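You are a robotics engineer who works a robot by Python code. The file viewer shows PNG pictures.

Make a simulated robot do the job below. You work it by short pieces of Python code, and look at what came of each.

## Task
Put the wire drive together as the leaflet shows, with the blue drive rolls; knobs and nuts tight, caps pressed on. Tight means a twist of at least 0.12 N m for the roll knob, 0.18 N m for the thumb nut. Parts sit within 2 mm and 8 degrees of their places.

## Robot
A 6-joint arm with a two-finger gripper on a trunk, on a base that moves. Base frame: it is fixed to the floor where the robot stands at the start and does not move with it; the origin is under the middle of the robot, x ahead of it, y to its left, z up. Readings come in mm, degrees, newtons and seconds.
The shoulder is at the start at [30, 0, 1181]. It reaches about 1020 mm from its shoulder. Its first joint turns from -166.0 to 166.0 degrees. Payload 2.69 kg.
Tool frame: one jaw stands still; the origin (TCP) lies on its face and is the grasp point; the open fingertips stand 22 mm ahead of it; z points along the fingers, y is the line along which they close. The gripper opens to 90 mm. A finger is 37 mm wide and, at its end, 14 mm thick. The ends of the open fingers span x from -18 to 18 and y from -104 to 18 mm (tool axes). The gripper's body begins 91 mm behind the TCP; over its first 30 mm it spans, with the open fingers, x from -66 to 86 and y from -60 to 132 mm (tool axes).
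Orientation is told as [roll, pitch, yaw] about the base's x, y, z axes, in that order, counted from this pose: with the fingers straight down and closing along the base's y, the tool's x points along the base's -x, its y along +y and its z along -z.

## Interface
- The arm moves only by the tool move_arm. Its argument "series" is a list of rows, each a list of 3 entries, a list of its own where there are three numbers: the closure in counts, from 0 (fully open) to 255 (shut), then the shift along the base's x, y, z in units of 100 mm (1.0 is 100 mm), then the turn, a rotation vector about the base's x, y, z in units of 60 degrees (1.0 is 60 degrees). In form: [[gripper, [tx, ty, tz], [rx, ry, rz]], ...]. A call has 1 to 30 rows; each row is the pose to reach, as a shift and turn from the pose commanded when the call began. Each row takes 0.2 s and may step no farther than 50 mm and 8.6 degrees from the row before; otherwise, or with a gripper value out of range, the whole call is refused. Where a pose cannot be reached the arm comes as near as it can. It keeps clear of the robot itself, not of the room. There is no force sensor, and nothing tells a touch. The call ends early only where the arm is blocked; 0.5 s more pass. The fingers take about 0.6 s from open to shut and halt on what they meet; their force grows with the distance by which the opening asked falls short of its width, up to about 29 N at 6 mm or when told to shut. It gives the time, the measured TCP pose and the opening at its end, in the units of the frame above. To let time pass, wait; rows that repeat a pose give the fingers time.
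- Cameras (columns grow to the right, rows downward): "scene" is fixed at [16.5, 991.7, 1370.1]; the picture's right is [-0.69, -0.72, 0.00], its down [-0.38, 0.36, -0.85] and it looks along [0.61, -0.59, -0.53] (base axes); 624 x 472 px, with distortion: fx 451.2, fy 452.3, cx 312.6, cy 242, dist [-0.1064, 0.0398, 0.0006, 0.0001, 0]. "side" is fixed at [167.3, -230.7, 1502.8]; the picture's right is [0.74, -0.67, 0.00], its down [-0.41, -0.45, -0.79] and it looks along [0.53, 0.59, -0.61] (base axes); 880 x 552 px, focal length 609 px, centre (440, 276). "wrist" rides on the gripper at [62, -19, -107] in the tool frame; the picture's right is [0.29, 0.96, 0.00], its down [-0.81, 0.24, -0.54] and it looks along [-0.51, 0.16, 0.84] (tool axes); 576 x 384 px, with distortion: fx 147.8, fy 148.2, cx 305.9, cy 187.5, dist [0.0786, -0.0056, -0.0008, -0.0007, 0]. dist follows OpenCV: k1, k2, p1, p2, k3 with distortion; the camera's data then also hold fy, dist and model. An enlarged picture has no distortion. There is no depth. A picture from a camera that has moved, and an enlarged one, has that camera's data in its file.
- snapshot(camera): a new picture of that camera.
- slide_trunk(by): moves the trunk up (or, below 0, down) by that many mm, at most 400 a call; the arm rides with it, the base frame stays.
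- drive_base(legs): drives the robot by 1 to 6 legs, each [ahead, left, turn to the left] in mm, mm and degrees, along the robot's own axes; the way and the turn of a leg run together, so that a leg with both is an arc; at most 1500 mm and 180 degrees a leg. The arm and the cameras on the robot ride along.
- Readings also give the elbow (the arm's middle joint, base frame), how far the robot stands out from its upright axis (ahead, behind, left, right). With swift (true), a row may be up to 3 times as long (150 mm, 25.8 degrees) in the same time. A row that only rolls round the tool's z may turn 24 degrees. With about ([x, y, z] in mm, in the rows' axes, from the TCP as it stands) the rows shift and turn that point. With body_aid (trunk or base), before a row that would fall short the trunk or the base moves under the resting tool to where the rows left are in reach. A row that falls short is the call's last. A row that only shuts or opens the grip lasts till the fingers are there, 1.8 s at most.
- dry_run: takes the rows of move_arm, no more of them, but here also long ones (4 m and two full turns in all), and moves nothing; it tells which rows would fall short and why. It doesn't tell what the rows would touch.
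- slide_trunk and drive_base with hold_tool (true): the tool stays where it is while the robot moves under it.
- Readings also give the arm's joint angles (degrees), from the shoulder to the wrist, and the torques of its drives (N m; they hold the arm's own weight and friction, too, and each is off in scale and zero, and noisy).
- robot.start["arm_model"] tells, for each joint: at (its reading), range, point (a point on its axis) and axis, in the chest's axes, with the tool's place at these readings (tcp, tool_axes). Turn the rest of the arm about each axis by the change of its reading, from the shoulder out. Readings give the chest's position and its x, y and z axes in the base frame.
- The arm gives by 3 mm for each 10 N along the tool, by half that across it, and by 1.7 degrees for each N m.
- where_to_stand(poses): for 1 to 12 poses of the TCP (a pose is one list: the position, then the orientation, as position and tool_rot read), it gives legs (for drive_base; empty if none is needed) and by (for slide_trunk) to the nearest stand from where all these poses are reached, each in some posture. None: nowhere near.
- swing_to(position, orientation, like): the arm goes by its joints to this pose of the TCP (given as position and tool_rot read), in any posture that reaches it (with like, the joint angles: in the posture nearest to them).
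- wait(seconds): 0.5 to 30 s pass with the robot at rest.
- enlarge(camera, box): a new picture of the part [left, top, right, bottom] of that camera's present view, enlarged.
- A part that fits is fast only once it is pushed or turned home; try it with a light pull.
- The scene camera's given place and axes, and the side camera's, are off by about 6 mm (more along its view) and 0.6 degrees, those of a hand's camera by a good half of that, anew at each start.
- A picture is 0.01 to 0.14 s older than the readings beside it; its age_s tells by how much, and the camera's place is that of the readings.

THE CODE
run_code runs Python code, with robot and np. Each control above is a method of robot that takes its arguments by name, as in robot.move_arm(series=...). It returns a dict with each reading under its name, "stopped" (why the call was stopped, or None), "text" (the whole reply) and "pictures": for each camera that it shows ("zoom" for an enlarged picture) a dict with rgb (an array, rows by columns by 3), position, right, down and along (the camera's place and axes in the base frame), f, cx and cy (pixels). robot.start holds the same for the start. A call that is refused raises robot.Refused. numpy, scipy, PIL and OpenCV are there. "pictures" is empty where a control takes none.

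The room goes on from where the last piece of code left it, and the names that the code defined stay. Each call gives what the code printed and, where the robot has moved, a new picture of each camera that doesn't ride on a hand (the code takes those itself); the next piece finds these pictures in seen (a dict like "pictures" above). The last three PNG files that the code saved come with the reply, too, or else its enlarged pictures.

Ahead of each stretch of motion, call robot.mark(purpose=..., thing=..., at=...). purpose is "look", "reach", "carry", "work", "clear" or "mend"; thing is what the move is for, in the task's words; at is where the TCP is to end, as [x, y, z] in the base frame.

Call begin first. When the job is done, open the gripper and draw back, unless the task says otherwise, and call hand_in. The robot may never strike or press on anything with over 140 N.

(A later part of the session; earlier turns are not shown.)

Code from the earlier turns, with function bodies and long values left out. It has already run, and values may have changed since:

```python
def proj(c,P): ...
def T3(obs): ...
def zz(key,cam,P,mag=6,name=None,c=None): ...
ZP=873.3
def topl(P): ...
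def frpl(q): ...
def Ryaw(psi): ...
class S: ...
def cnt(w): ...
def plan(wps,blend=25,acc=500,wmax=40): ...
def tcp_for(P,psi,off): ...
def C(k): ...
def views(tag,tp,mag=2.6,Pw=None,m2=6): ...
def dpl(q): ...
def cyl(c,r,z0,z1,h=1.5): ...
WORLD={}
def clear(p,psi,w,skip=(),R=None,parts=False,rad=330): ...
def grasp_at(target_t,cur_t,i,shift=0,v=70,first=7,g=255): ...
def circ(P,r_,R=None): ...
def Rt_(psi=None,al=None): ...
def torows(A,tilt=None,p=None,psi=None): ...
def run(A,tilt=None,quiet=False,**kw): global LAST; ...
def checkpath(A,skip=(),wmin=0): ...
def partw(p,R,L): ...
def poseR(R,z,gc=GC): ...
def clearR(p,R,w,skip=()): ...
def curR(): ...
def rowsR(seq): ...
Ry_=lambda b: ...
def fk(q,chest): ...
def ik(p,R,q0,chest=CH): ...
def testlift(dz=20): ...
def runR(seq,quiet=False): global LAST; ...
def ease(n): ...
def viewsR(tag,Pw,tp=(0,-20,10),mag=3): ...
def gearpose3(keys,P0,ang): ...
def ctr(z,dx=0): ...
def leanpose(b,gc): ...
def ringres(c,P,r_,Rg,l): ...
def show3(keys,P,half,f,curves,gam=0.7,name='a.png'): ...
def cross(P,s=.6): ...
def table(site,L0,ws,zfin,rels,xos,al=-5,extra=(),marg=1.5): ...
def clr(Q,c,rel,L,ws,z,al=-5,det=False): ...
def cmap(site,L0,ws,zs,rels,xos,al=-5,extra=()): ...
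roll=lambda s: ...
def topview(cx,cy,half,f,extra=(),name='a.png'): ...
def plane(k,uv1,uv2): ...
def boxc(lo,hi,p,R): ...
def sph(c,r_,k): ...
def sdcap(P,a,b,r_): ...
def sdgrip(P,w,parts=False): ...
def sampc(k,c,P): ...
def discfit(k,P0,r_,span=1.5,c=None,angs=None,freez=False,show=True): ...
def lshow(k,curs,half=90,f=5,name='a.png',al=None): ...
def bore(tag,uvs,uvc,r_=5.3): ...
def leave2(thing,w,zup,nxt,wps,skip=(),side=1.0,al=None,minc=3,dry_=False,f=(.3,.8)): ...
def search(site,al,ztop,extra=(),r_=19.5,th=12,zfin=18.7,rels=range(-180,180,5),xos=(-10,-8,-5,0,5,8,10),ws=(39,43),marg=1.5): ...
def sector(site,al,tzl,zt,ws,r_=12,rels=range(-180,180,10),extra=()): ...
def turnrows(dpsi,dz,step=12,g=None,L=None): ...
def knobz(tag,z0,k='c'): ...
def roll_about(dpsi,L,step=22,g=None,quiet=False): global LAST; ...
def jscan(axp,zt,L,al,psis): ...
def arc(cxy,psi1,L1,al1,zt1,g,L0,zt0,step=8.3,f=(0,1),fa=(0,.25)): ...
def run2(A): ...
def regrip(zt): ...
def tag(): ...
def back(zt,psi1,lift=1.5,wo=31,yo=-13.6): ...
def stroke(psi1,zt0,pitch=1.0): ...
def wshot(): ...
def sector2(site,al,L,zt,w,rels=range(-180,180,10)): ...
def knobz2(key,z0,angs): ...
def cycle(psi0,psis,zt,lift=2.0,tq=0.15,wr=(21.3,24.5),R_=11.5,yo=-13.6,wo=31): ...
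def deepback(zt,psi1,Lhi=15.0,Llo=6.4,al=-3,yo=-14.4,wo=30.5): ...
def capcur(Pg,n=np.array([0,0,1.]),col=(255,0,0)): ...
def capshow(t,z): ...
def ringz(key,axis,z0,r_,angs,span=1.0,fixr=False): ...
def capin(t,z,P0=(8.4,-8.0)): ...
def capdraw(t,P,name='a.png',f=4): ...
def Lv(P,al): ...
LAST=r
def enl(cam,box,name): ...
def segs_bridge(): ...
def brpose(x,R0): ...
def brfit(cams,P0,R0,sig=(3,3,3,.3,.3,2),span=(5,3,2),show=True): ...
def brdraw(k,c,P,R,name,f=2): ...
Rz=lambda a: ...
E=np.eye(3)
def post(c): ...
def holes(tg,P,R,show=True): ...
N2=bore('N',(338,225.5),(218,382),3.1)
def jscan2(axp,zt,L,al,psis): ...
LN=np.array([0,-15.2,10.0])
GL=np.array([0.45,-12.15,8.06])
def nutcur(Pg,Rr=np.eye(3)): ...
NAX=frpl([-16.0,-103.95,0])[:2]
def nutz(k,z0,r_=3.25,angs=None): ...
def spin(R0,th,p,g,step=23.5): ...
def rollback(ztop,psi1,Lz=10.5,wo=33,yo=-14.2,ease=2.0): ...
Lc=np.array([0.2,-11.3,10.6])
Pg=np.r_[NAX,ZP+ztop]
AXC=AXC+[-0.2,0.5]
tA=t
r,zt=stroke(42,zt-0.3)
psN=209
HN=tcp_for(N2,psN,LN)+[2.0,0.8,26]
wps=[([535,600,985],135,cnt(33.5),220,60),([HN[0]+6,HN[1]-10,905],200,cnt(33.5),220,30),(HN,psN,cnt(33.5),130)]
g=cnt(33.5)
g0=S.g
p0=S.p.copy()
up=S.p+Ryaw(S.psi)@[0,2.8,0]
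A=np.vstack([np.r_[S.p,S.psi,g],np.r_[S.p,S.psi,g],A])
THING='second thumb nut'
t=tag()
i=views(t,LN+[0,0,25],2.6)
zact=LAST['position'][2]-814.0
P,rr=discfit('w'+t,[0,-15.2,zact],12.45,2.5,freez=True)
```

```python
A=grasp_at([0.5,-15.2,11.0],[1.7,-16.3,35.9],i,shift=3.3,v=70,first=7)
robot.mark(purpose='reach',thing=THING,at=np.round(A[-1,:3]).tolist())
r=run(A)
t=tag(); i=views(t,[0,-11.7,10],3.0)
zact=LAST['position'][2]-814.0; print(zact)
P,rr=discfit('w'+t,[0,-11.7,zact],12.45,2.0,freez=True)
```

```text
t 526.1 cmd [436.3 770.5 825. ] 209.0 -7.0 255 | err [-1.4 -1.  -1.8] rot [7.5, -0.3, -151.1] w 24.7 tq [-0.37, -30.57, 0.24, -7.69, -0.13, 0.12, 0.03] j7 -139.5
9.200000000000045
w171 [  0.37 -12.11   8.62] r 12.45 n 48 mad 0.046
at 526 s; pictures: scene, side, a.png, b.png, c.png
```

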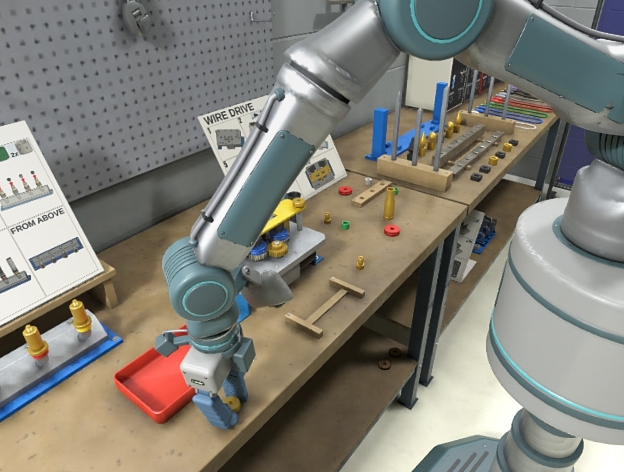

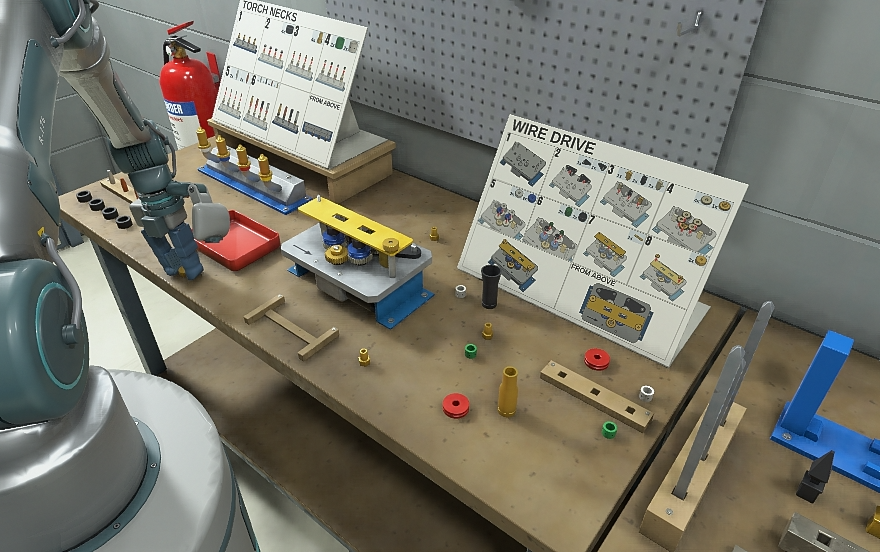

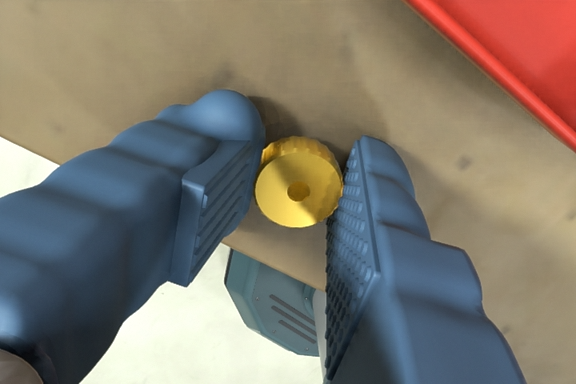

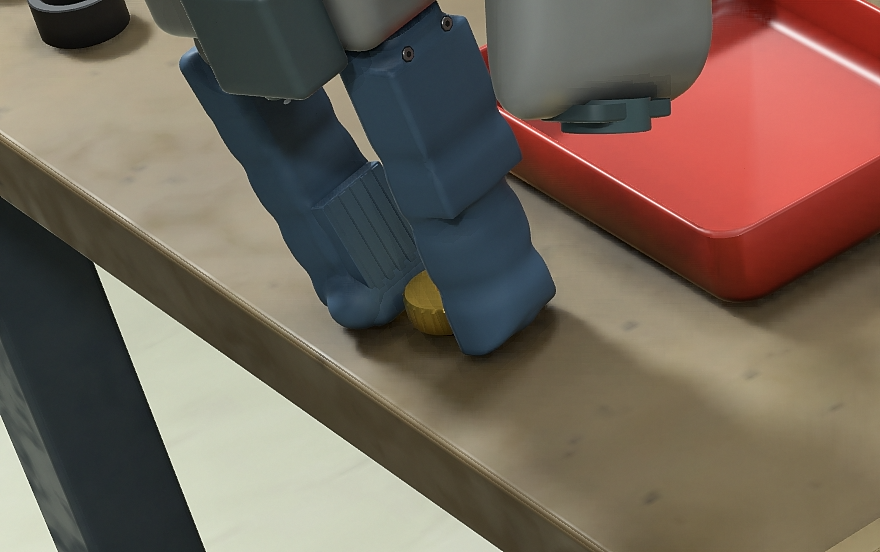

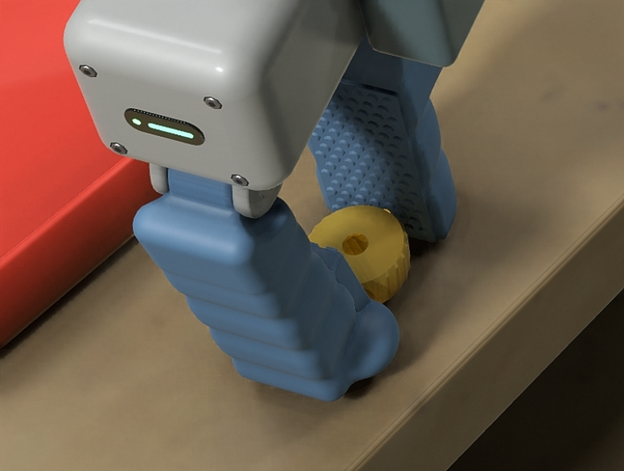

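```python
WORLD.pop('nut2',None); GL=P.copy()
NAX=frpl([15.95,104.05,0])[:2]; AXC=NAX+[1.7,1.4]; Lc=np.array([0.4,-11.2,8.6])
for n in ['tleaf','torch','leaf','wall']:
    Q=WORLD[n]; Q=Q[Q[:,2]>920]; print(n,np.linalg.norm(Q[:,:2]-NAX,axis=1).min().round() if len(Q) else None)
HP=np.r_[AXC,ZP+68+14+4.5+0.8]-Ryaw(psN)@Lc
A=plan([(S.p+[0,0,12],psN,255,70,6),([S.p[0]+3,S.p[1]-3,905],psN,255,200,40),([555,690,990],psN,255,240,50),([HP[0],HP[1],992],psN,255,200,14),(HP,psN,255,60)])
assert checkpath(A,wmin=26)>5
robot.mark(purpose='carry',thing=THING,at=np.round(HP).tolist())
r=run(A)
t=tag(); i=views(t,GL,3.0)
P,rr=discfit('w'+t,GL,12.45,2.0,freez=True)
Pg=np.r_[NAX,ZP+86.5]; show3(['s'+t,'c'+t],Pg-[0,0,14],[80,72],[5,5],nutcur(Pg)+[(circ(np.r_[NAX,ZP+56.2],3,E),(0,255,255))],gam=.6,name='b.png')
```

```text
tleaf 223.0
torch 235.0
leaf 299.0
wall 358.0
path 11 rows [(12.4, 'pins', 0, [662.0, 634.0, 971.0, 209.0]), (77.5, 'plate', 1, [436.0, 770.0, 830.0, 209.0])]
t 528.7 cmd [661.7 633.8 970.9] 209.0 -7.0 255 | err [-1.6  1.5 -2.1] rot [7.5, -0.3, -151.1] w 24.7 tq [-0.66, -30.11, 0.06, -10.16, -0.21, 0.0, 0.03] j7 -164.9
w172 [  0.11 -12.04   9.23] r 12.45 n 48 mad 0.041
at 529 s; pictures: scene, side, a.png, c.png, b.png
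```

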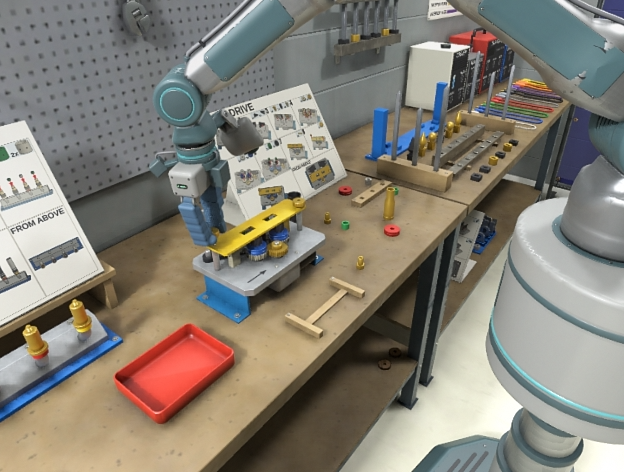

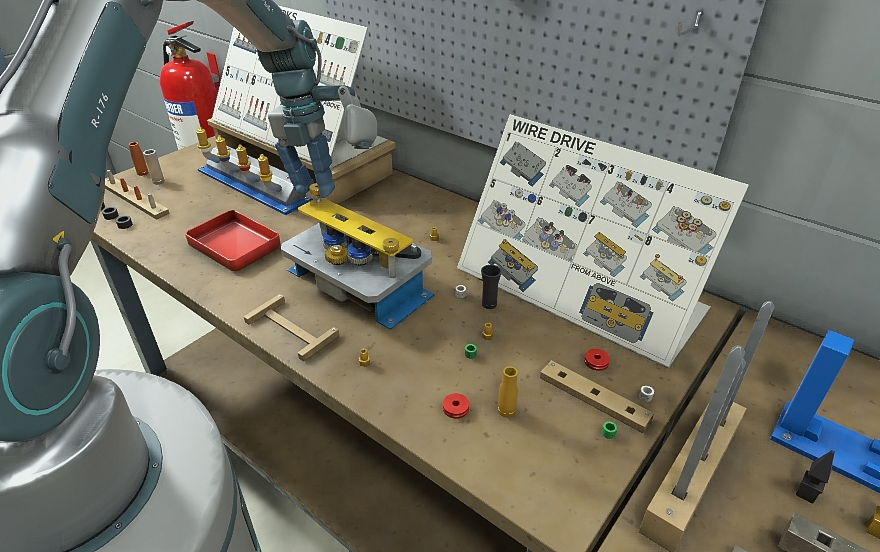

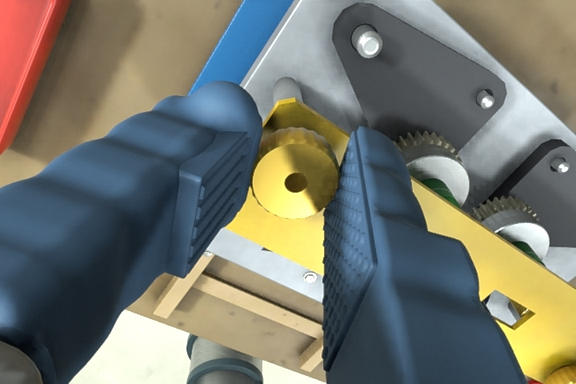

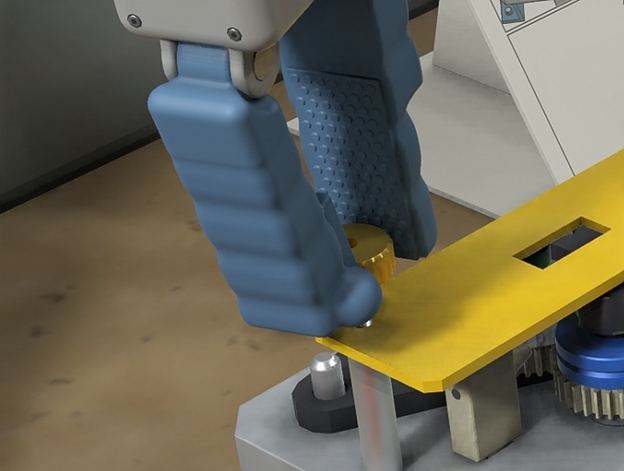

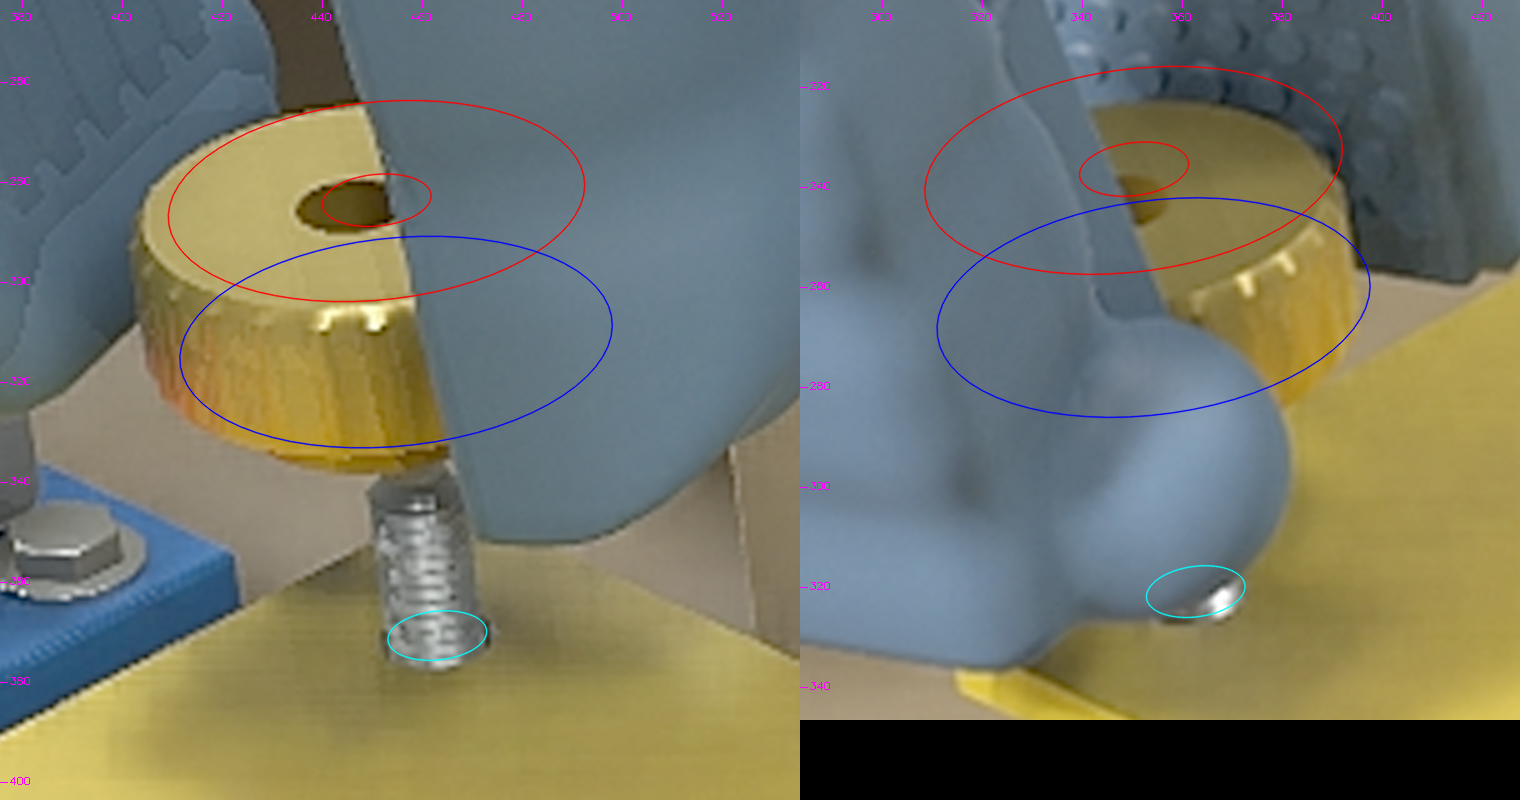

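```python
cs,cc=C('s'+t),C('c'+t)
H,e=T3({'s'+t:proj(cs,Pg)[0]+np.array([-25,6])/5,'c'+t:proj(cc,Pg)[0]+np.array([-16,32])/5}); print('nut',topl(H),e)
show3(['s'+t,'c'+t],Pg-[0,0,14],[80,72],[5,5],nutcur(H),gam=.6,name='b.png')
```

```text
nut [ 15.48411157 106.01523265  85.46960177] [np.float64(0.13092679792523168), np.float64(0.1309267979255391)]
at 529 s; pictures: b.png
```

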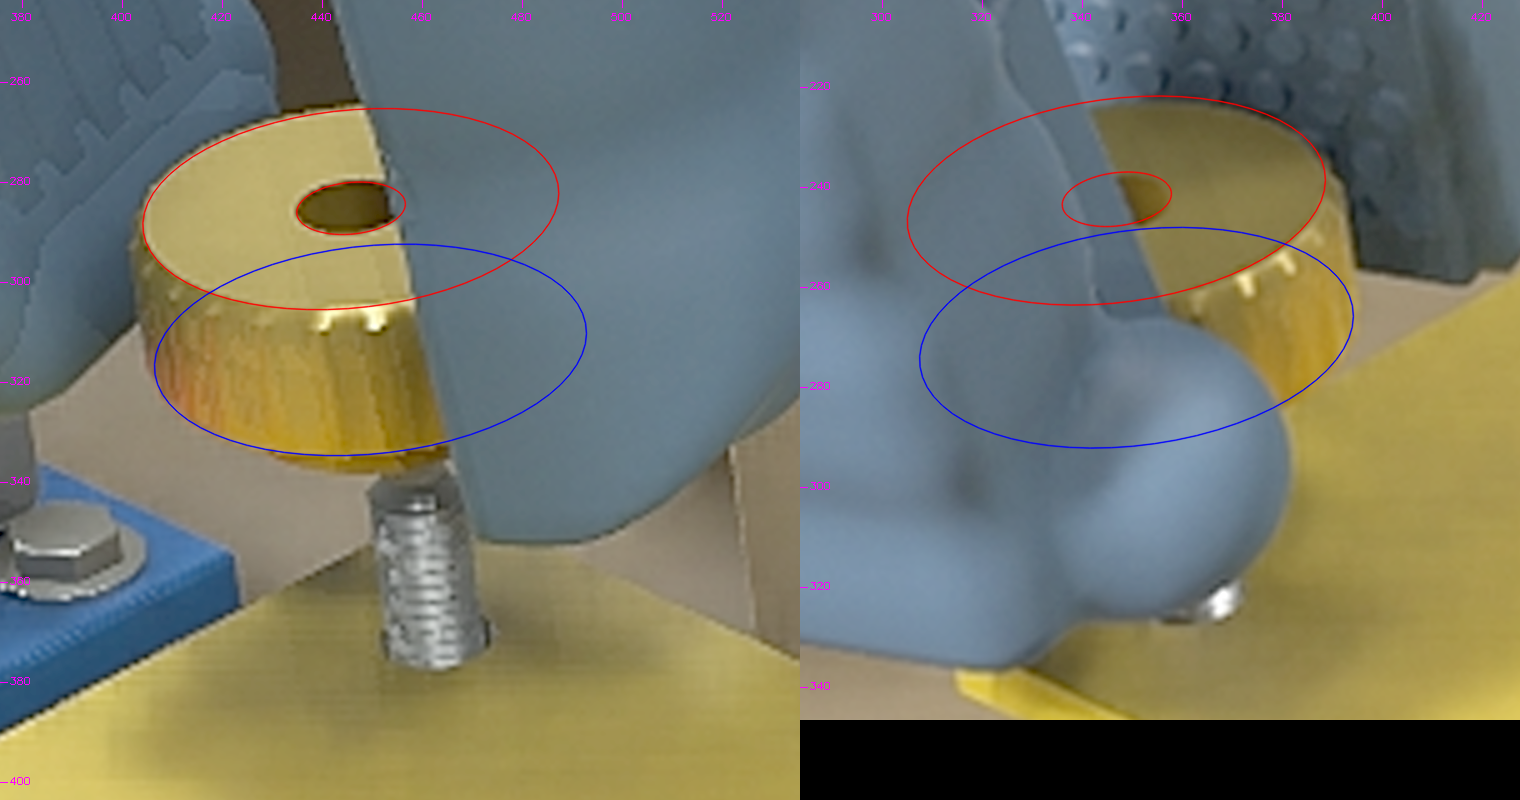

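```python
d=dpl([0.2,-1.2,0]); G1=S.p+d+[0,0,-1.0]; G=S.p+d+[0,0,-6.5]
robot.mark(purpose='carry',thing=THING,at=np.round(G).tolist())
r=run([np.r_[G1,S.psi,255],np.r_[G1+[0,0,-1.5],S.psi,255],np.r_[G1+[0,0,-3.5],S.psi,255],np.r_[G,S.psi,255]])
t=tag(); i=views(t,GL,3.0)
P,rr=discfit('w'+t,GL,12.45,2.0,freez=True)
Pg=np.r_[NAX,ZP+79]; show3(['s'+t,'c'+t],Pg-[0,0,14],[80,72],[5,5],nutcur(Pg),gam=.6,name='b.png')
```

```text
t 530.1 cmd [662.1 632.6 964.4] 209.0 -7.0 255 | err [-1.3 -0.2 -1.1] rot [7.5, -0.3, -151.2] w 24.7 tq [-0.61, -31.16, 0.12, -9.74, -0.12, 0.2, 0.02] j7 -164.9
w173 [  0.05 -12.06   9.26] r 12.45 n 48 mad 0.038
at 530 s; pictures: scene, side, a.png, c.png, b.png
```

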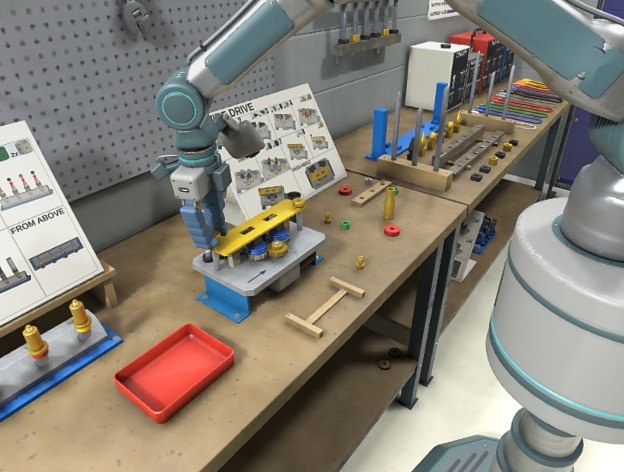

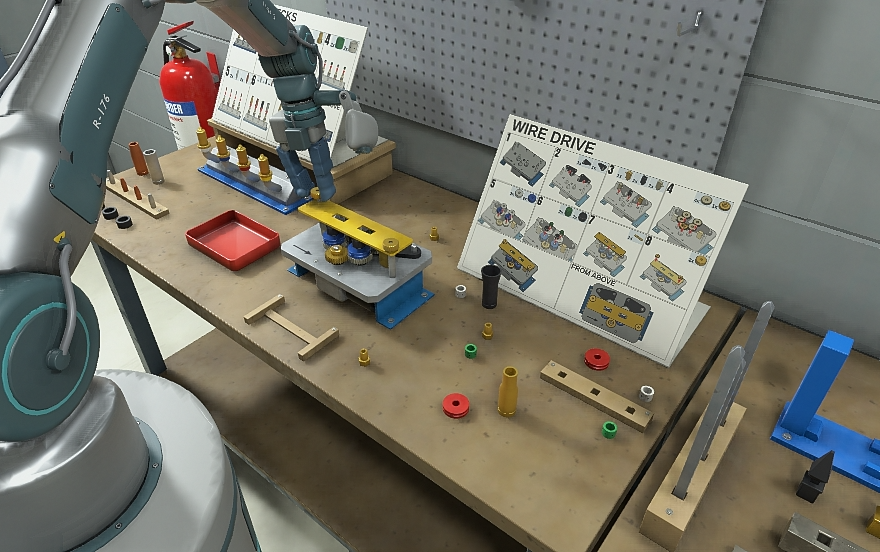

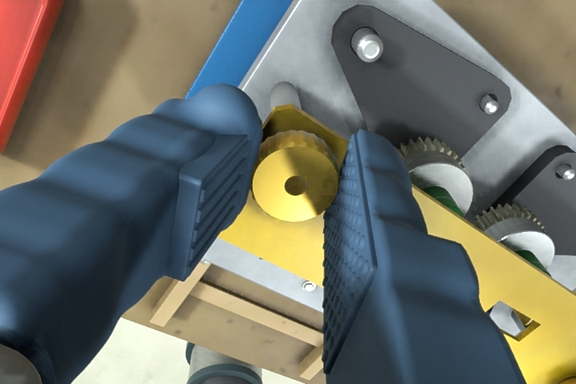

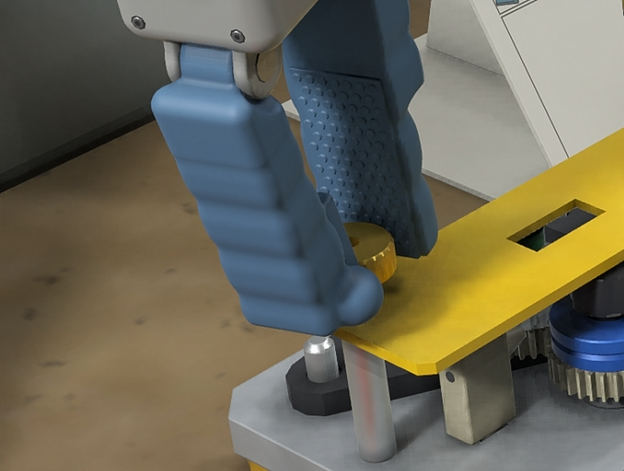

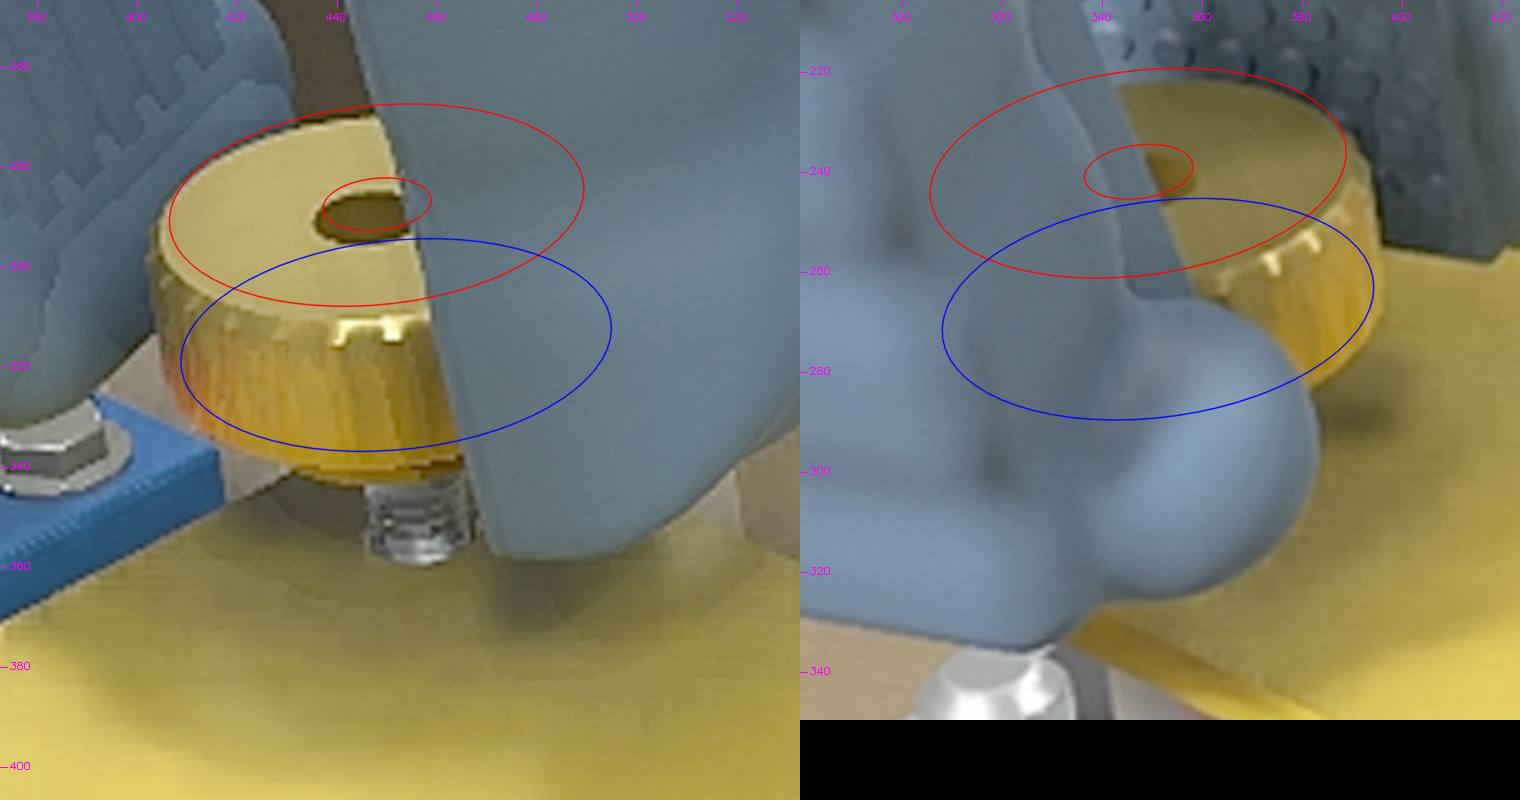

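```python
AXC=NAX+[2.0,0.8]; Lc=np.array([0.1,-11.2,9.1])
G=np.r_[(np.r_[AXC,0]-Ryaw(S.psi)@Lc)[:2],S.p[2]-7.3]; print(G-S.p)
robot.mark(purpose='carry',thing=THING,at=np.round(G).tolist())
r=run([np.r_[S.p+(G-S.p)*u,S.psi,255] for u in (.35,.7,1)])
t=tag(); i=views(t,GL,3.0); z0=nutz('s'+t,73.0,angs=np.arange(60,240,7.5))
Pg=np.r_[NAX,ZP+73.0]; show3(['s'+t,'c'+t],Pg-[0,0,10],[80,72],[5,5],nutcur(Pg),gam=.6,name='b.png')
zt=S.p[2]-9.1-ZP; print(zt)
if r['joint torques'][1]>-29.6 and 72<z0<74:
    robot.mark(purpose='work',thing=THING,at=np.round(np.r_[AXC,ZP+zt-.5]-Ryaw(40)@Lc).tolist())
    r,zt=stroke(40,zt)
    t=tag(); i=views(t,GL,3.0); P,rr=discfit('w'+t,GL,12.45,2.0,freez=True); ztop=nutz('s'+t,72.5)
    show3(['s'+t,'c'+t],Pg-[0,0,10],[80,72],[5,5],nutcur(Pg),gam=.6,name='c.png')
```

```text
[ 0.17331375  0.69810192 -7.3       ]
t 530.9 cmd [662.3 633.3 957.1] 209.0 -7.0 255 | err [-0.8 -0.4  0.5] rot [7.5, -0.3, -151.2] w 24.7 tq [-0.55, -28.4, 0.1, -7.79, -0.14, 0.6, 0.01] j7 -164.8
s174 top 72.83 off [-0.26  0.15] r 3.19
73.0
t 535.6 cmd [649.8 651.8 956.7] 40.0 -7.0 255 | err [-0.7 -1.4  1.5] rot [7.1, 0.1, 40.0] w 24.7 tq [-1.83, -27.86, 0.14, -6.88, 0.6, 0.75, 0.08] j7 -10.5
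w175 [  0.53 -12.1    9.18] r 12.45 n 48 mad 0.039
s175 top 72.3 off [-0.1   0.06] r 3.36
at 536 s; pictures: scene, side, a.png, b.png, c.png
```

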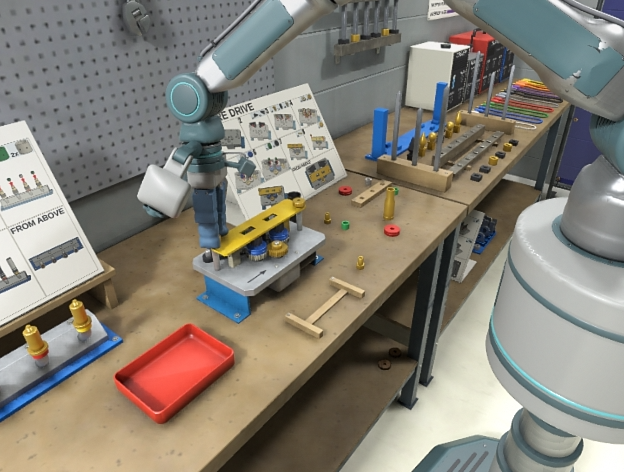

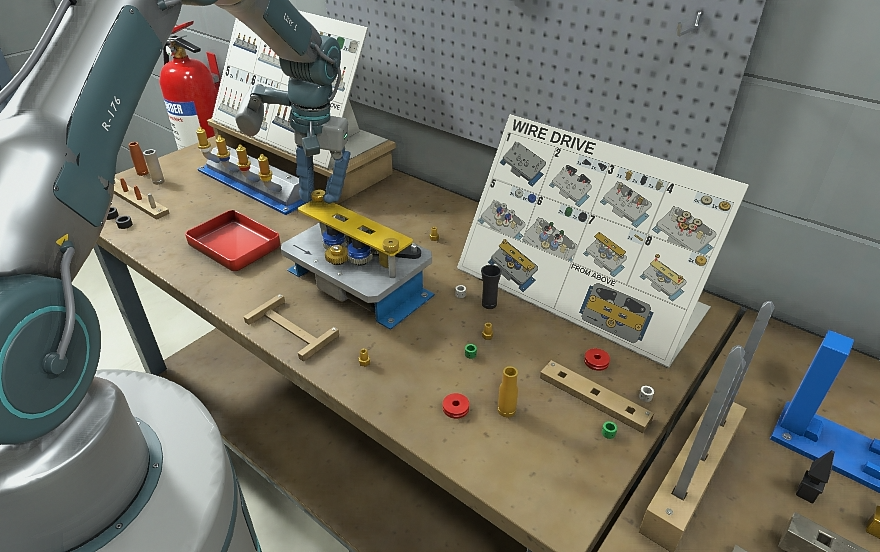

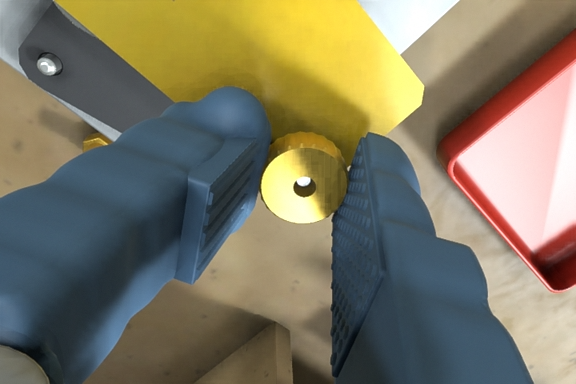

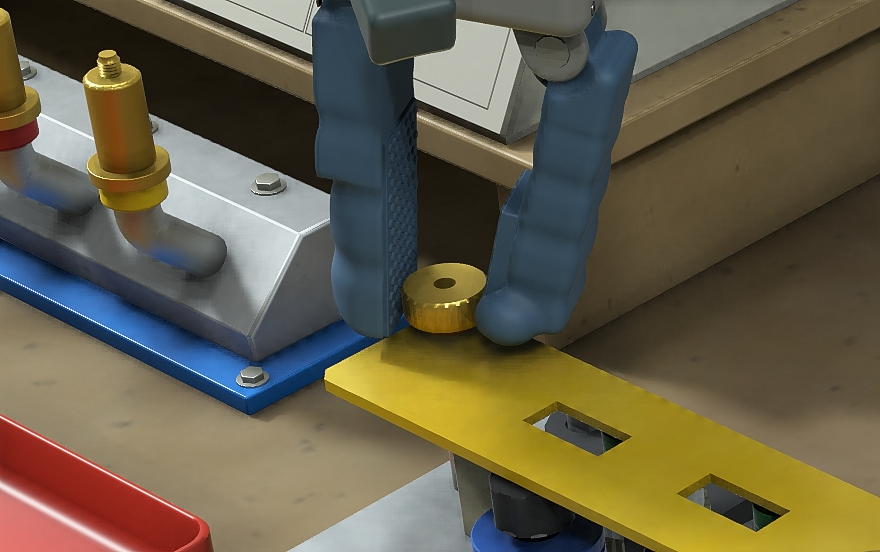

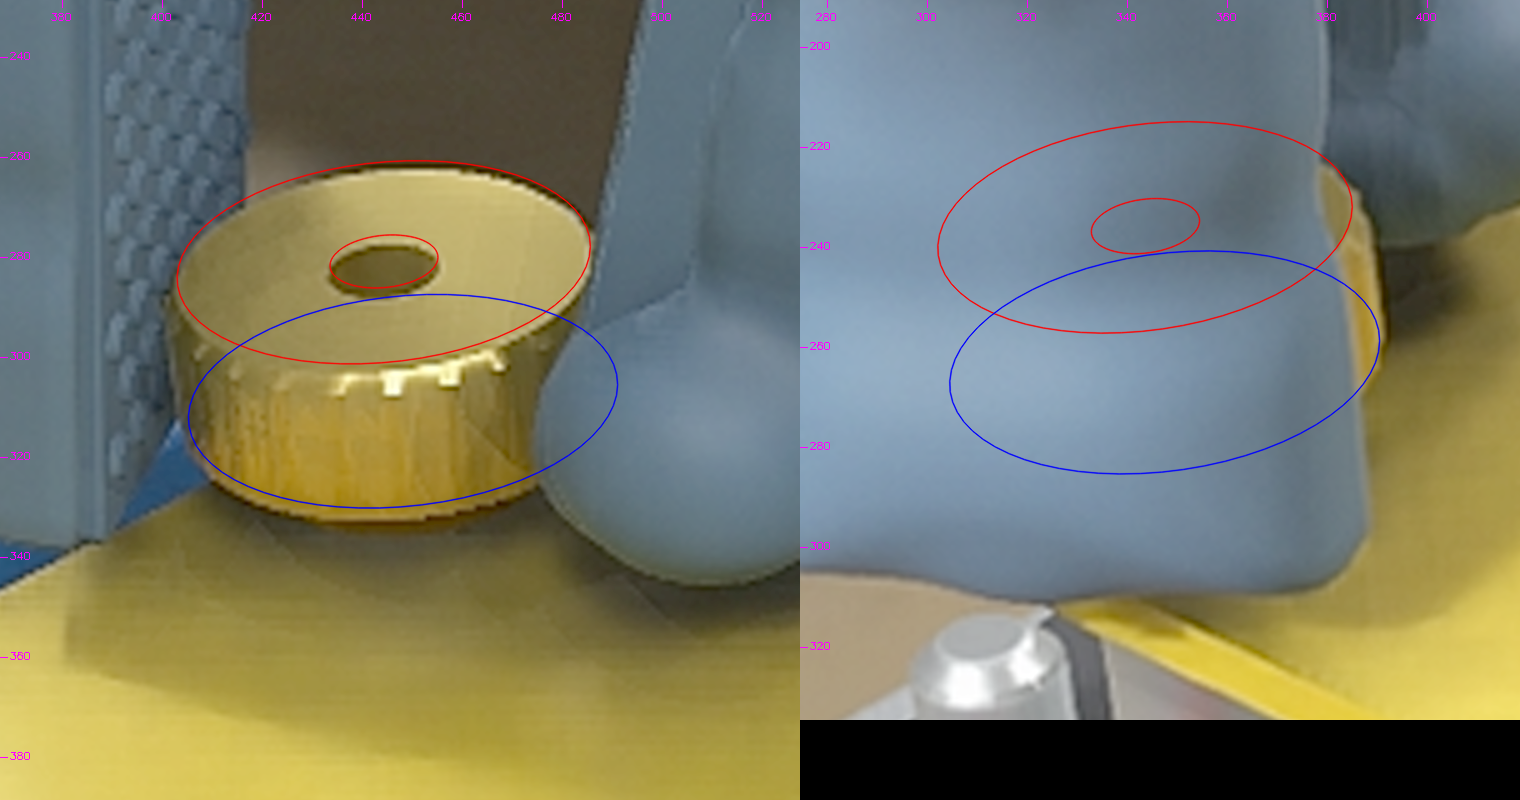

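```python
AXC=AXC+[0,0.5]
robot.mark(purpose='work',thing=THING,at=np.round(np.r_[AXC,ZP+zt-.5]-Ryaw(-122)@Lc).tolist())
r,zt=stroke(-122,zt); assert not r['stopped'] and r['width']>24
t=tag(); zz('s'+t,'side',np.r_[NAX,ZP+70],6,'b.png'); ztop=nutz('s'+t,71.9); assert 71.5<ztop<72.2
r,t,P=rollback(ztop,209,Lz=10.8,ease=1.8)
assert abs(P[0])<2.2 and abs(P[1]+14.6)<1.8 and 7<P[2]<11.5
Lc=np.array([0.2,-11.3,10.4]); zt=ztop
robot.mark(purpose='work',thing=THING,at=np.round(np.r_[AXC,ZP+zt-.9]-Ryaw(-122)@Lc).tolist())
r=regrip(zt); assert 24.3<r['width']<26.3
Lc[2]=10.1
r,zt=stroke(-122,zt)
t=tag(); i=views(t,GL,3.0)
P,rr=discfit('w'+t,GL,12.45,2.0,freez=True); ztop=nutz('s'+t,71.0)
Pg=np.r_[NAX,ZP+ztop]; show3(['s'+t,'c'+t],Pg-[0,0,10],[100,90],[4,4],nutcur(Pg),gam=.6,name='b.png')
```

```text
t 540.2 cmd [666.4 637.7 956.2] -122.0 -7.0 255 | err [-1.7 -1.7  0.7] rot [7.2, 0.0, -122.0] w 24.7 tq [-0.51, -28.38, 0.05, -8.78, 0.24, 0.19, 0.05] j7 166.4
s176 top 71.87 off [-0.07  0.04] r 3.34
t 545.5 err [-2.3 -0.3 -2.8] [-0.4  -0.11 -0.2 ] w 32.8 tq [-0.73, -30.95, 0.13, -9.72, -0.25, -0.01, 0.03] q [-38.4, 52.1, 0.0, 76.7, -9.2, 52.6, -164.9]
w177 [  0.47 -14.22   8.23] r 12.45 n 48 mad 0.032
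t 546.2 cmd [662.2 633.7 957.3] 209.0 -7.0 255 | err [-0.1 -1.8 -1.5] rot [7.4, -0.1, -151.2] w 25.1 tq [-1.71, -29.59, 0.09, -9.23, 0.17, 0.0, 0.01] j7 -164.6
t 550.8 cmd [649.9 652.6 956.5] 39.4 -7.0 255 | err [-0.9 -0.8 -1. ] rot [7.3, 0.3, 39.6] w 24.5 tq [-2.66, -30.68, 0.15, -9.24, 0.98, 0.22, -0.02] j7 -9.9
t 555.1 cmd [666.4 637.5 956.1] -122.0 -7.0 255 | err [-2.1 -0.8 -0.6] rot [7.2, 0.0, -121.9] w 24.5 tq [0.04, -30.28, 0.11, -10.03, -0.08, 0.34, 0.01] j7 166.4
w178 [  0.42 -12.12   8.84] r 12.45 n 48 mad 0.039
s178 top 70.96 off [-0.11  0.06] r 3.33
at 555 s; pictures: scene, side, a.png, c.png, b.png
```

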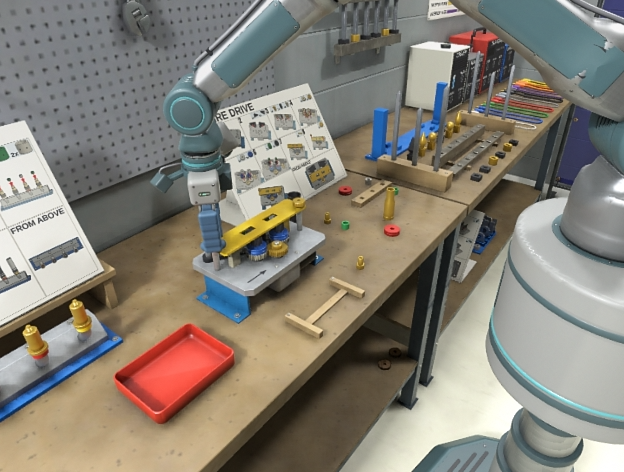

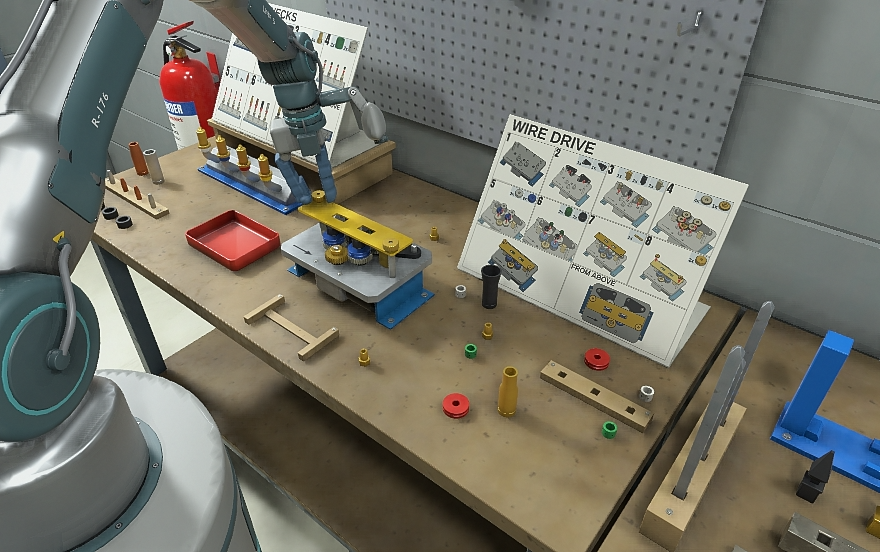

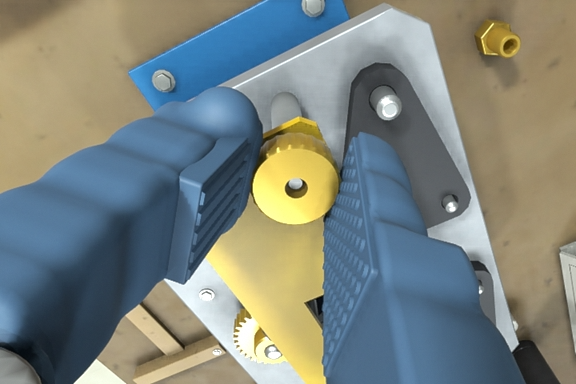

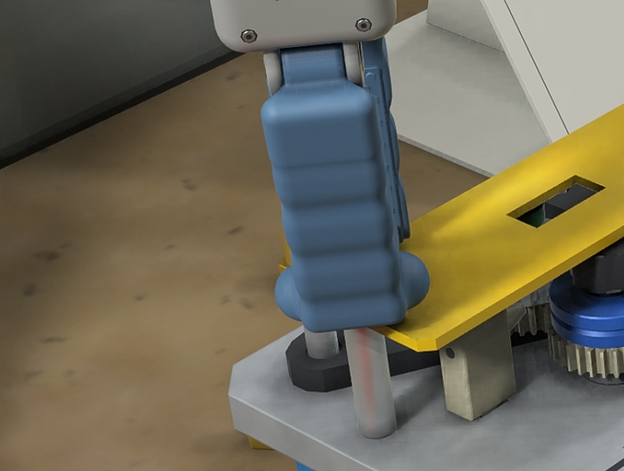

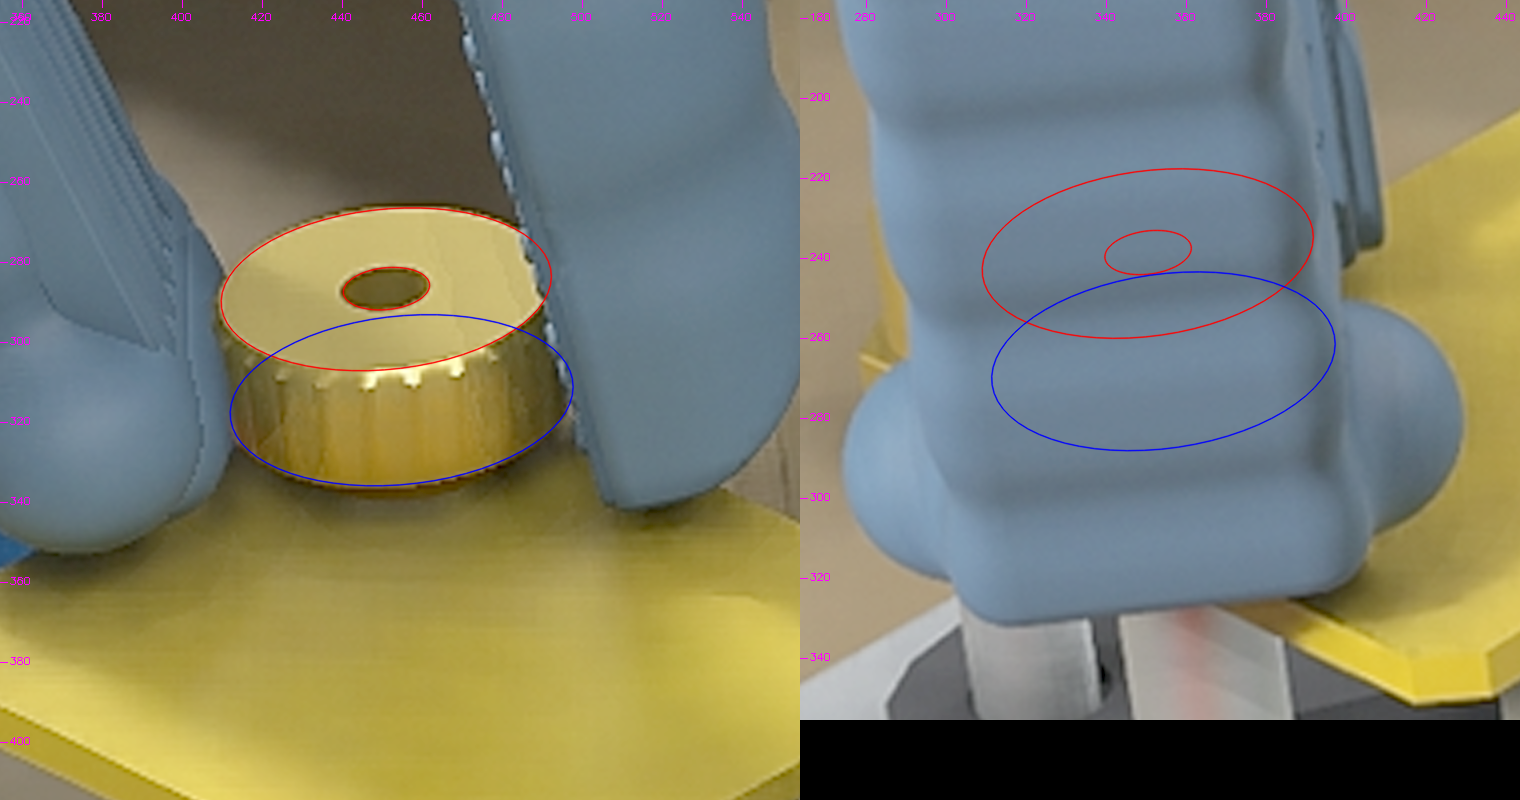

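```python
AXC=AXC+[-0.2,0.3]
r,t,P=rollback(ztop,209,Lz=11.3,ease=0.8)
assert abs(P[0])<2.2 and abs(P[1]+14.6)<1.8 and 7<P[2]<11.8
Lc=np.array([0.2,-11.4,10.6]); zt=ztop
robot.mark(purpose='work',thing=THING,at=np.round(np.r_[AXC,ZP+zt-.9]-Ryaw(-122)@Lc).tolist())
r=regrip(zt); assert 24.3<r['width']<26.3
Lc[2]=10.2
r,zt=stroke(-122,zt)
t=tag(); i=views(t,GL,3.0)
P,rr=discfit('w'+t,GL,12.45,2.0,freez=True); ztop=nutz('s'+t,70.1)
Pg=np.r_[NAX,ZP+ztop]; show3(['s'+t,'c'+t],Pg-[0,0,10],[100,90],[4,4],nutcur(Pg),gam=.6,name='b.png')
```

```text
t 560.7 err [-1.6 -0.9 -0.2] [-0.57 -0.2  -0.1 ] w 32.8 tq [-0.32, -30.7, 0.13, -9.6, -0.2, -0.03, 0.05] q [-38.5, 52.1, 0.0, 76.8, -9.4, 52.6, -164.8]
w179 [  0.61 -14.1    9.54] r 12.45 n 48 mad 0.038
t 561.6 cmd [662.1 633.9 956.6] 209.0 -7.0 255 | err [-1.7 -2.  -1.3] rot [7.7, 0.0, -151.2] w 25.3 tq [-2.6, -29.96, 0.26, -9.52, 0.43, 0.1, 0.01] j7 -164.3
t 566.2 cmd [649.7 652.9 955.7] 39.4 -7.0 255 | err [-1.1 -0.7  0.1] rot [7.0, -0.1, 39.2] w 24.5 tq [-3.76, -28.44, 0.15, -8.35, 1.41, 0.0, 0.02] j7 -9.4
t 570.6 cmd [666.3 637.8 955.3] -122.0 -7.0 255 | err [-0.6 -0.5  0.1] rot [7.2, 0.0, -122.3] w 24.5 tq [-3.0, -28.37, 0.14, -9.12, 0.54, 0.21, 0.02] j7 166.7
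w180 [  0.61 -12.06   9.19] r 12.45 n 48 mad 0.037
s180 top 70.06 off [-0.08  0.05] r 3.34
at 571 s; pictures: scene, side, a.png, c.png, b.png
```

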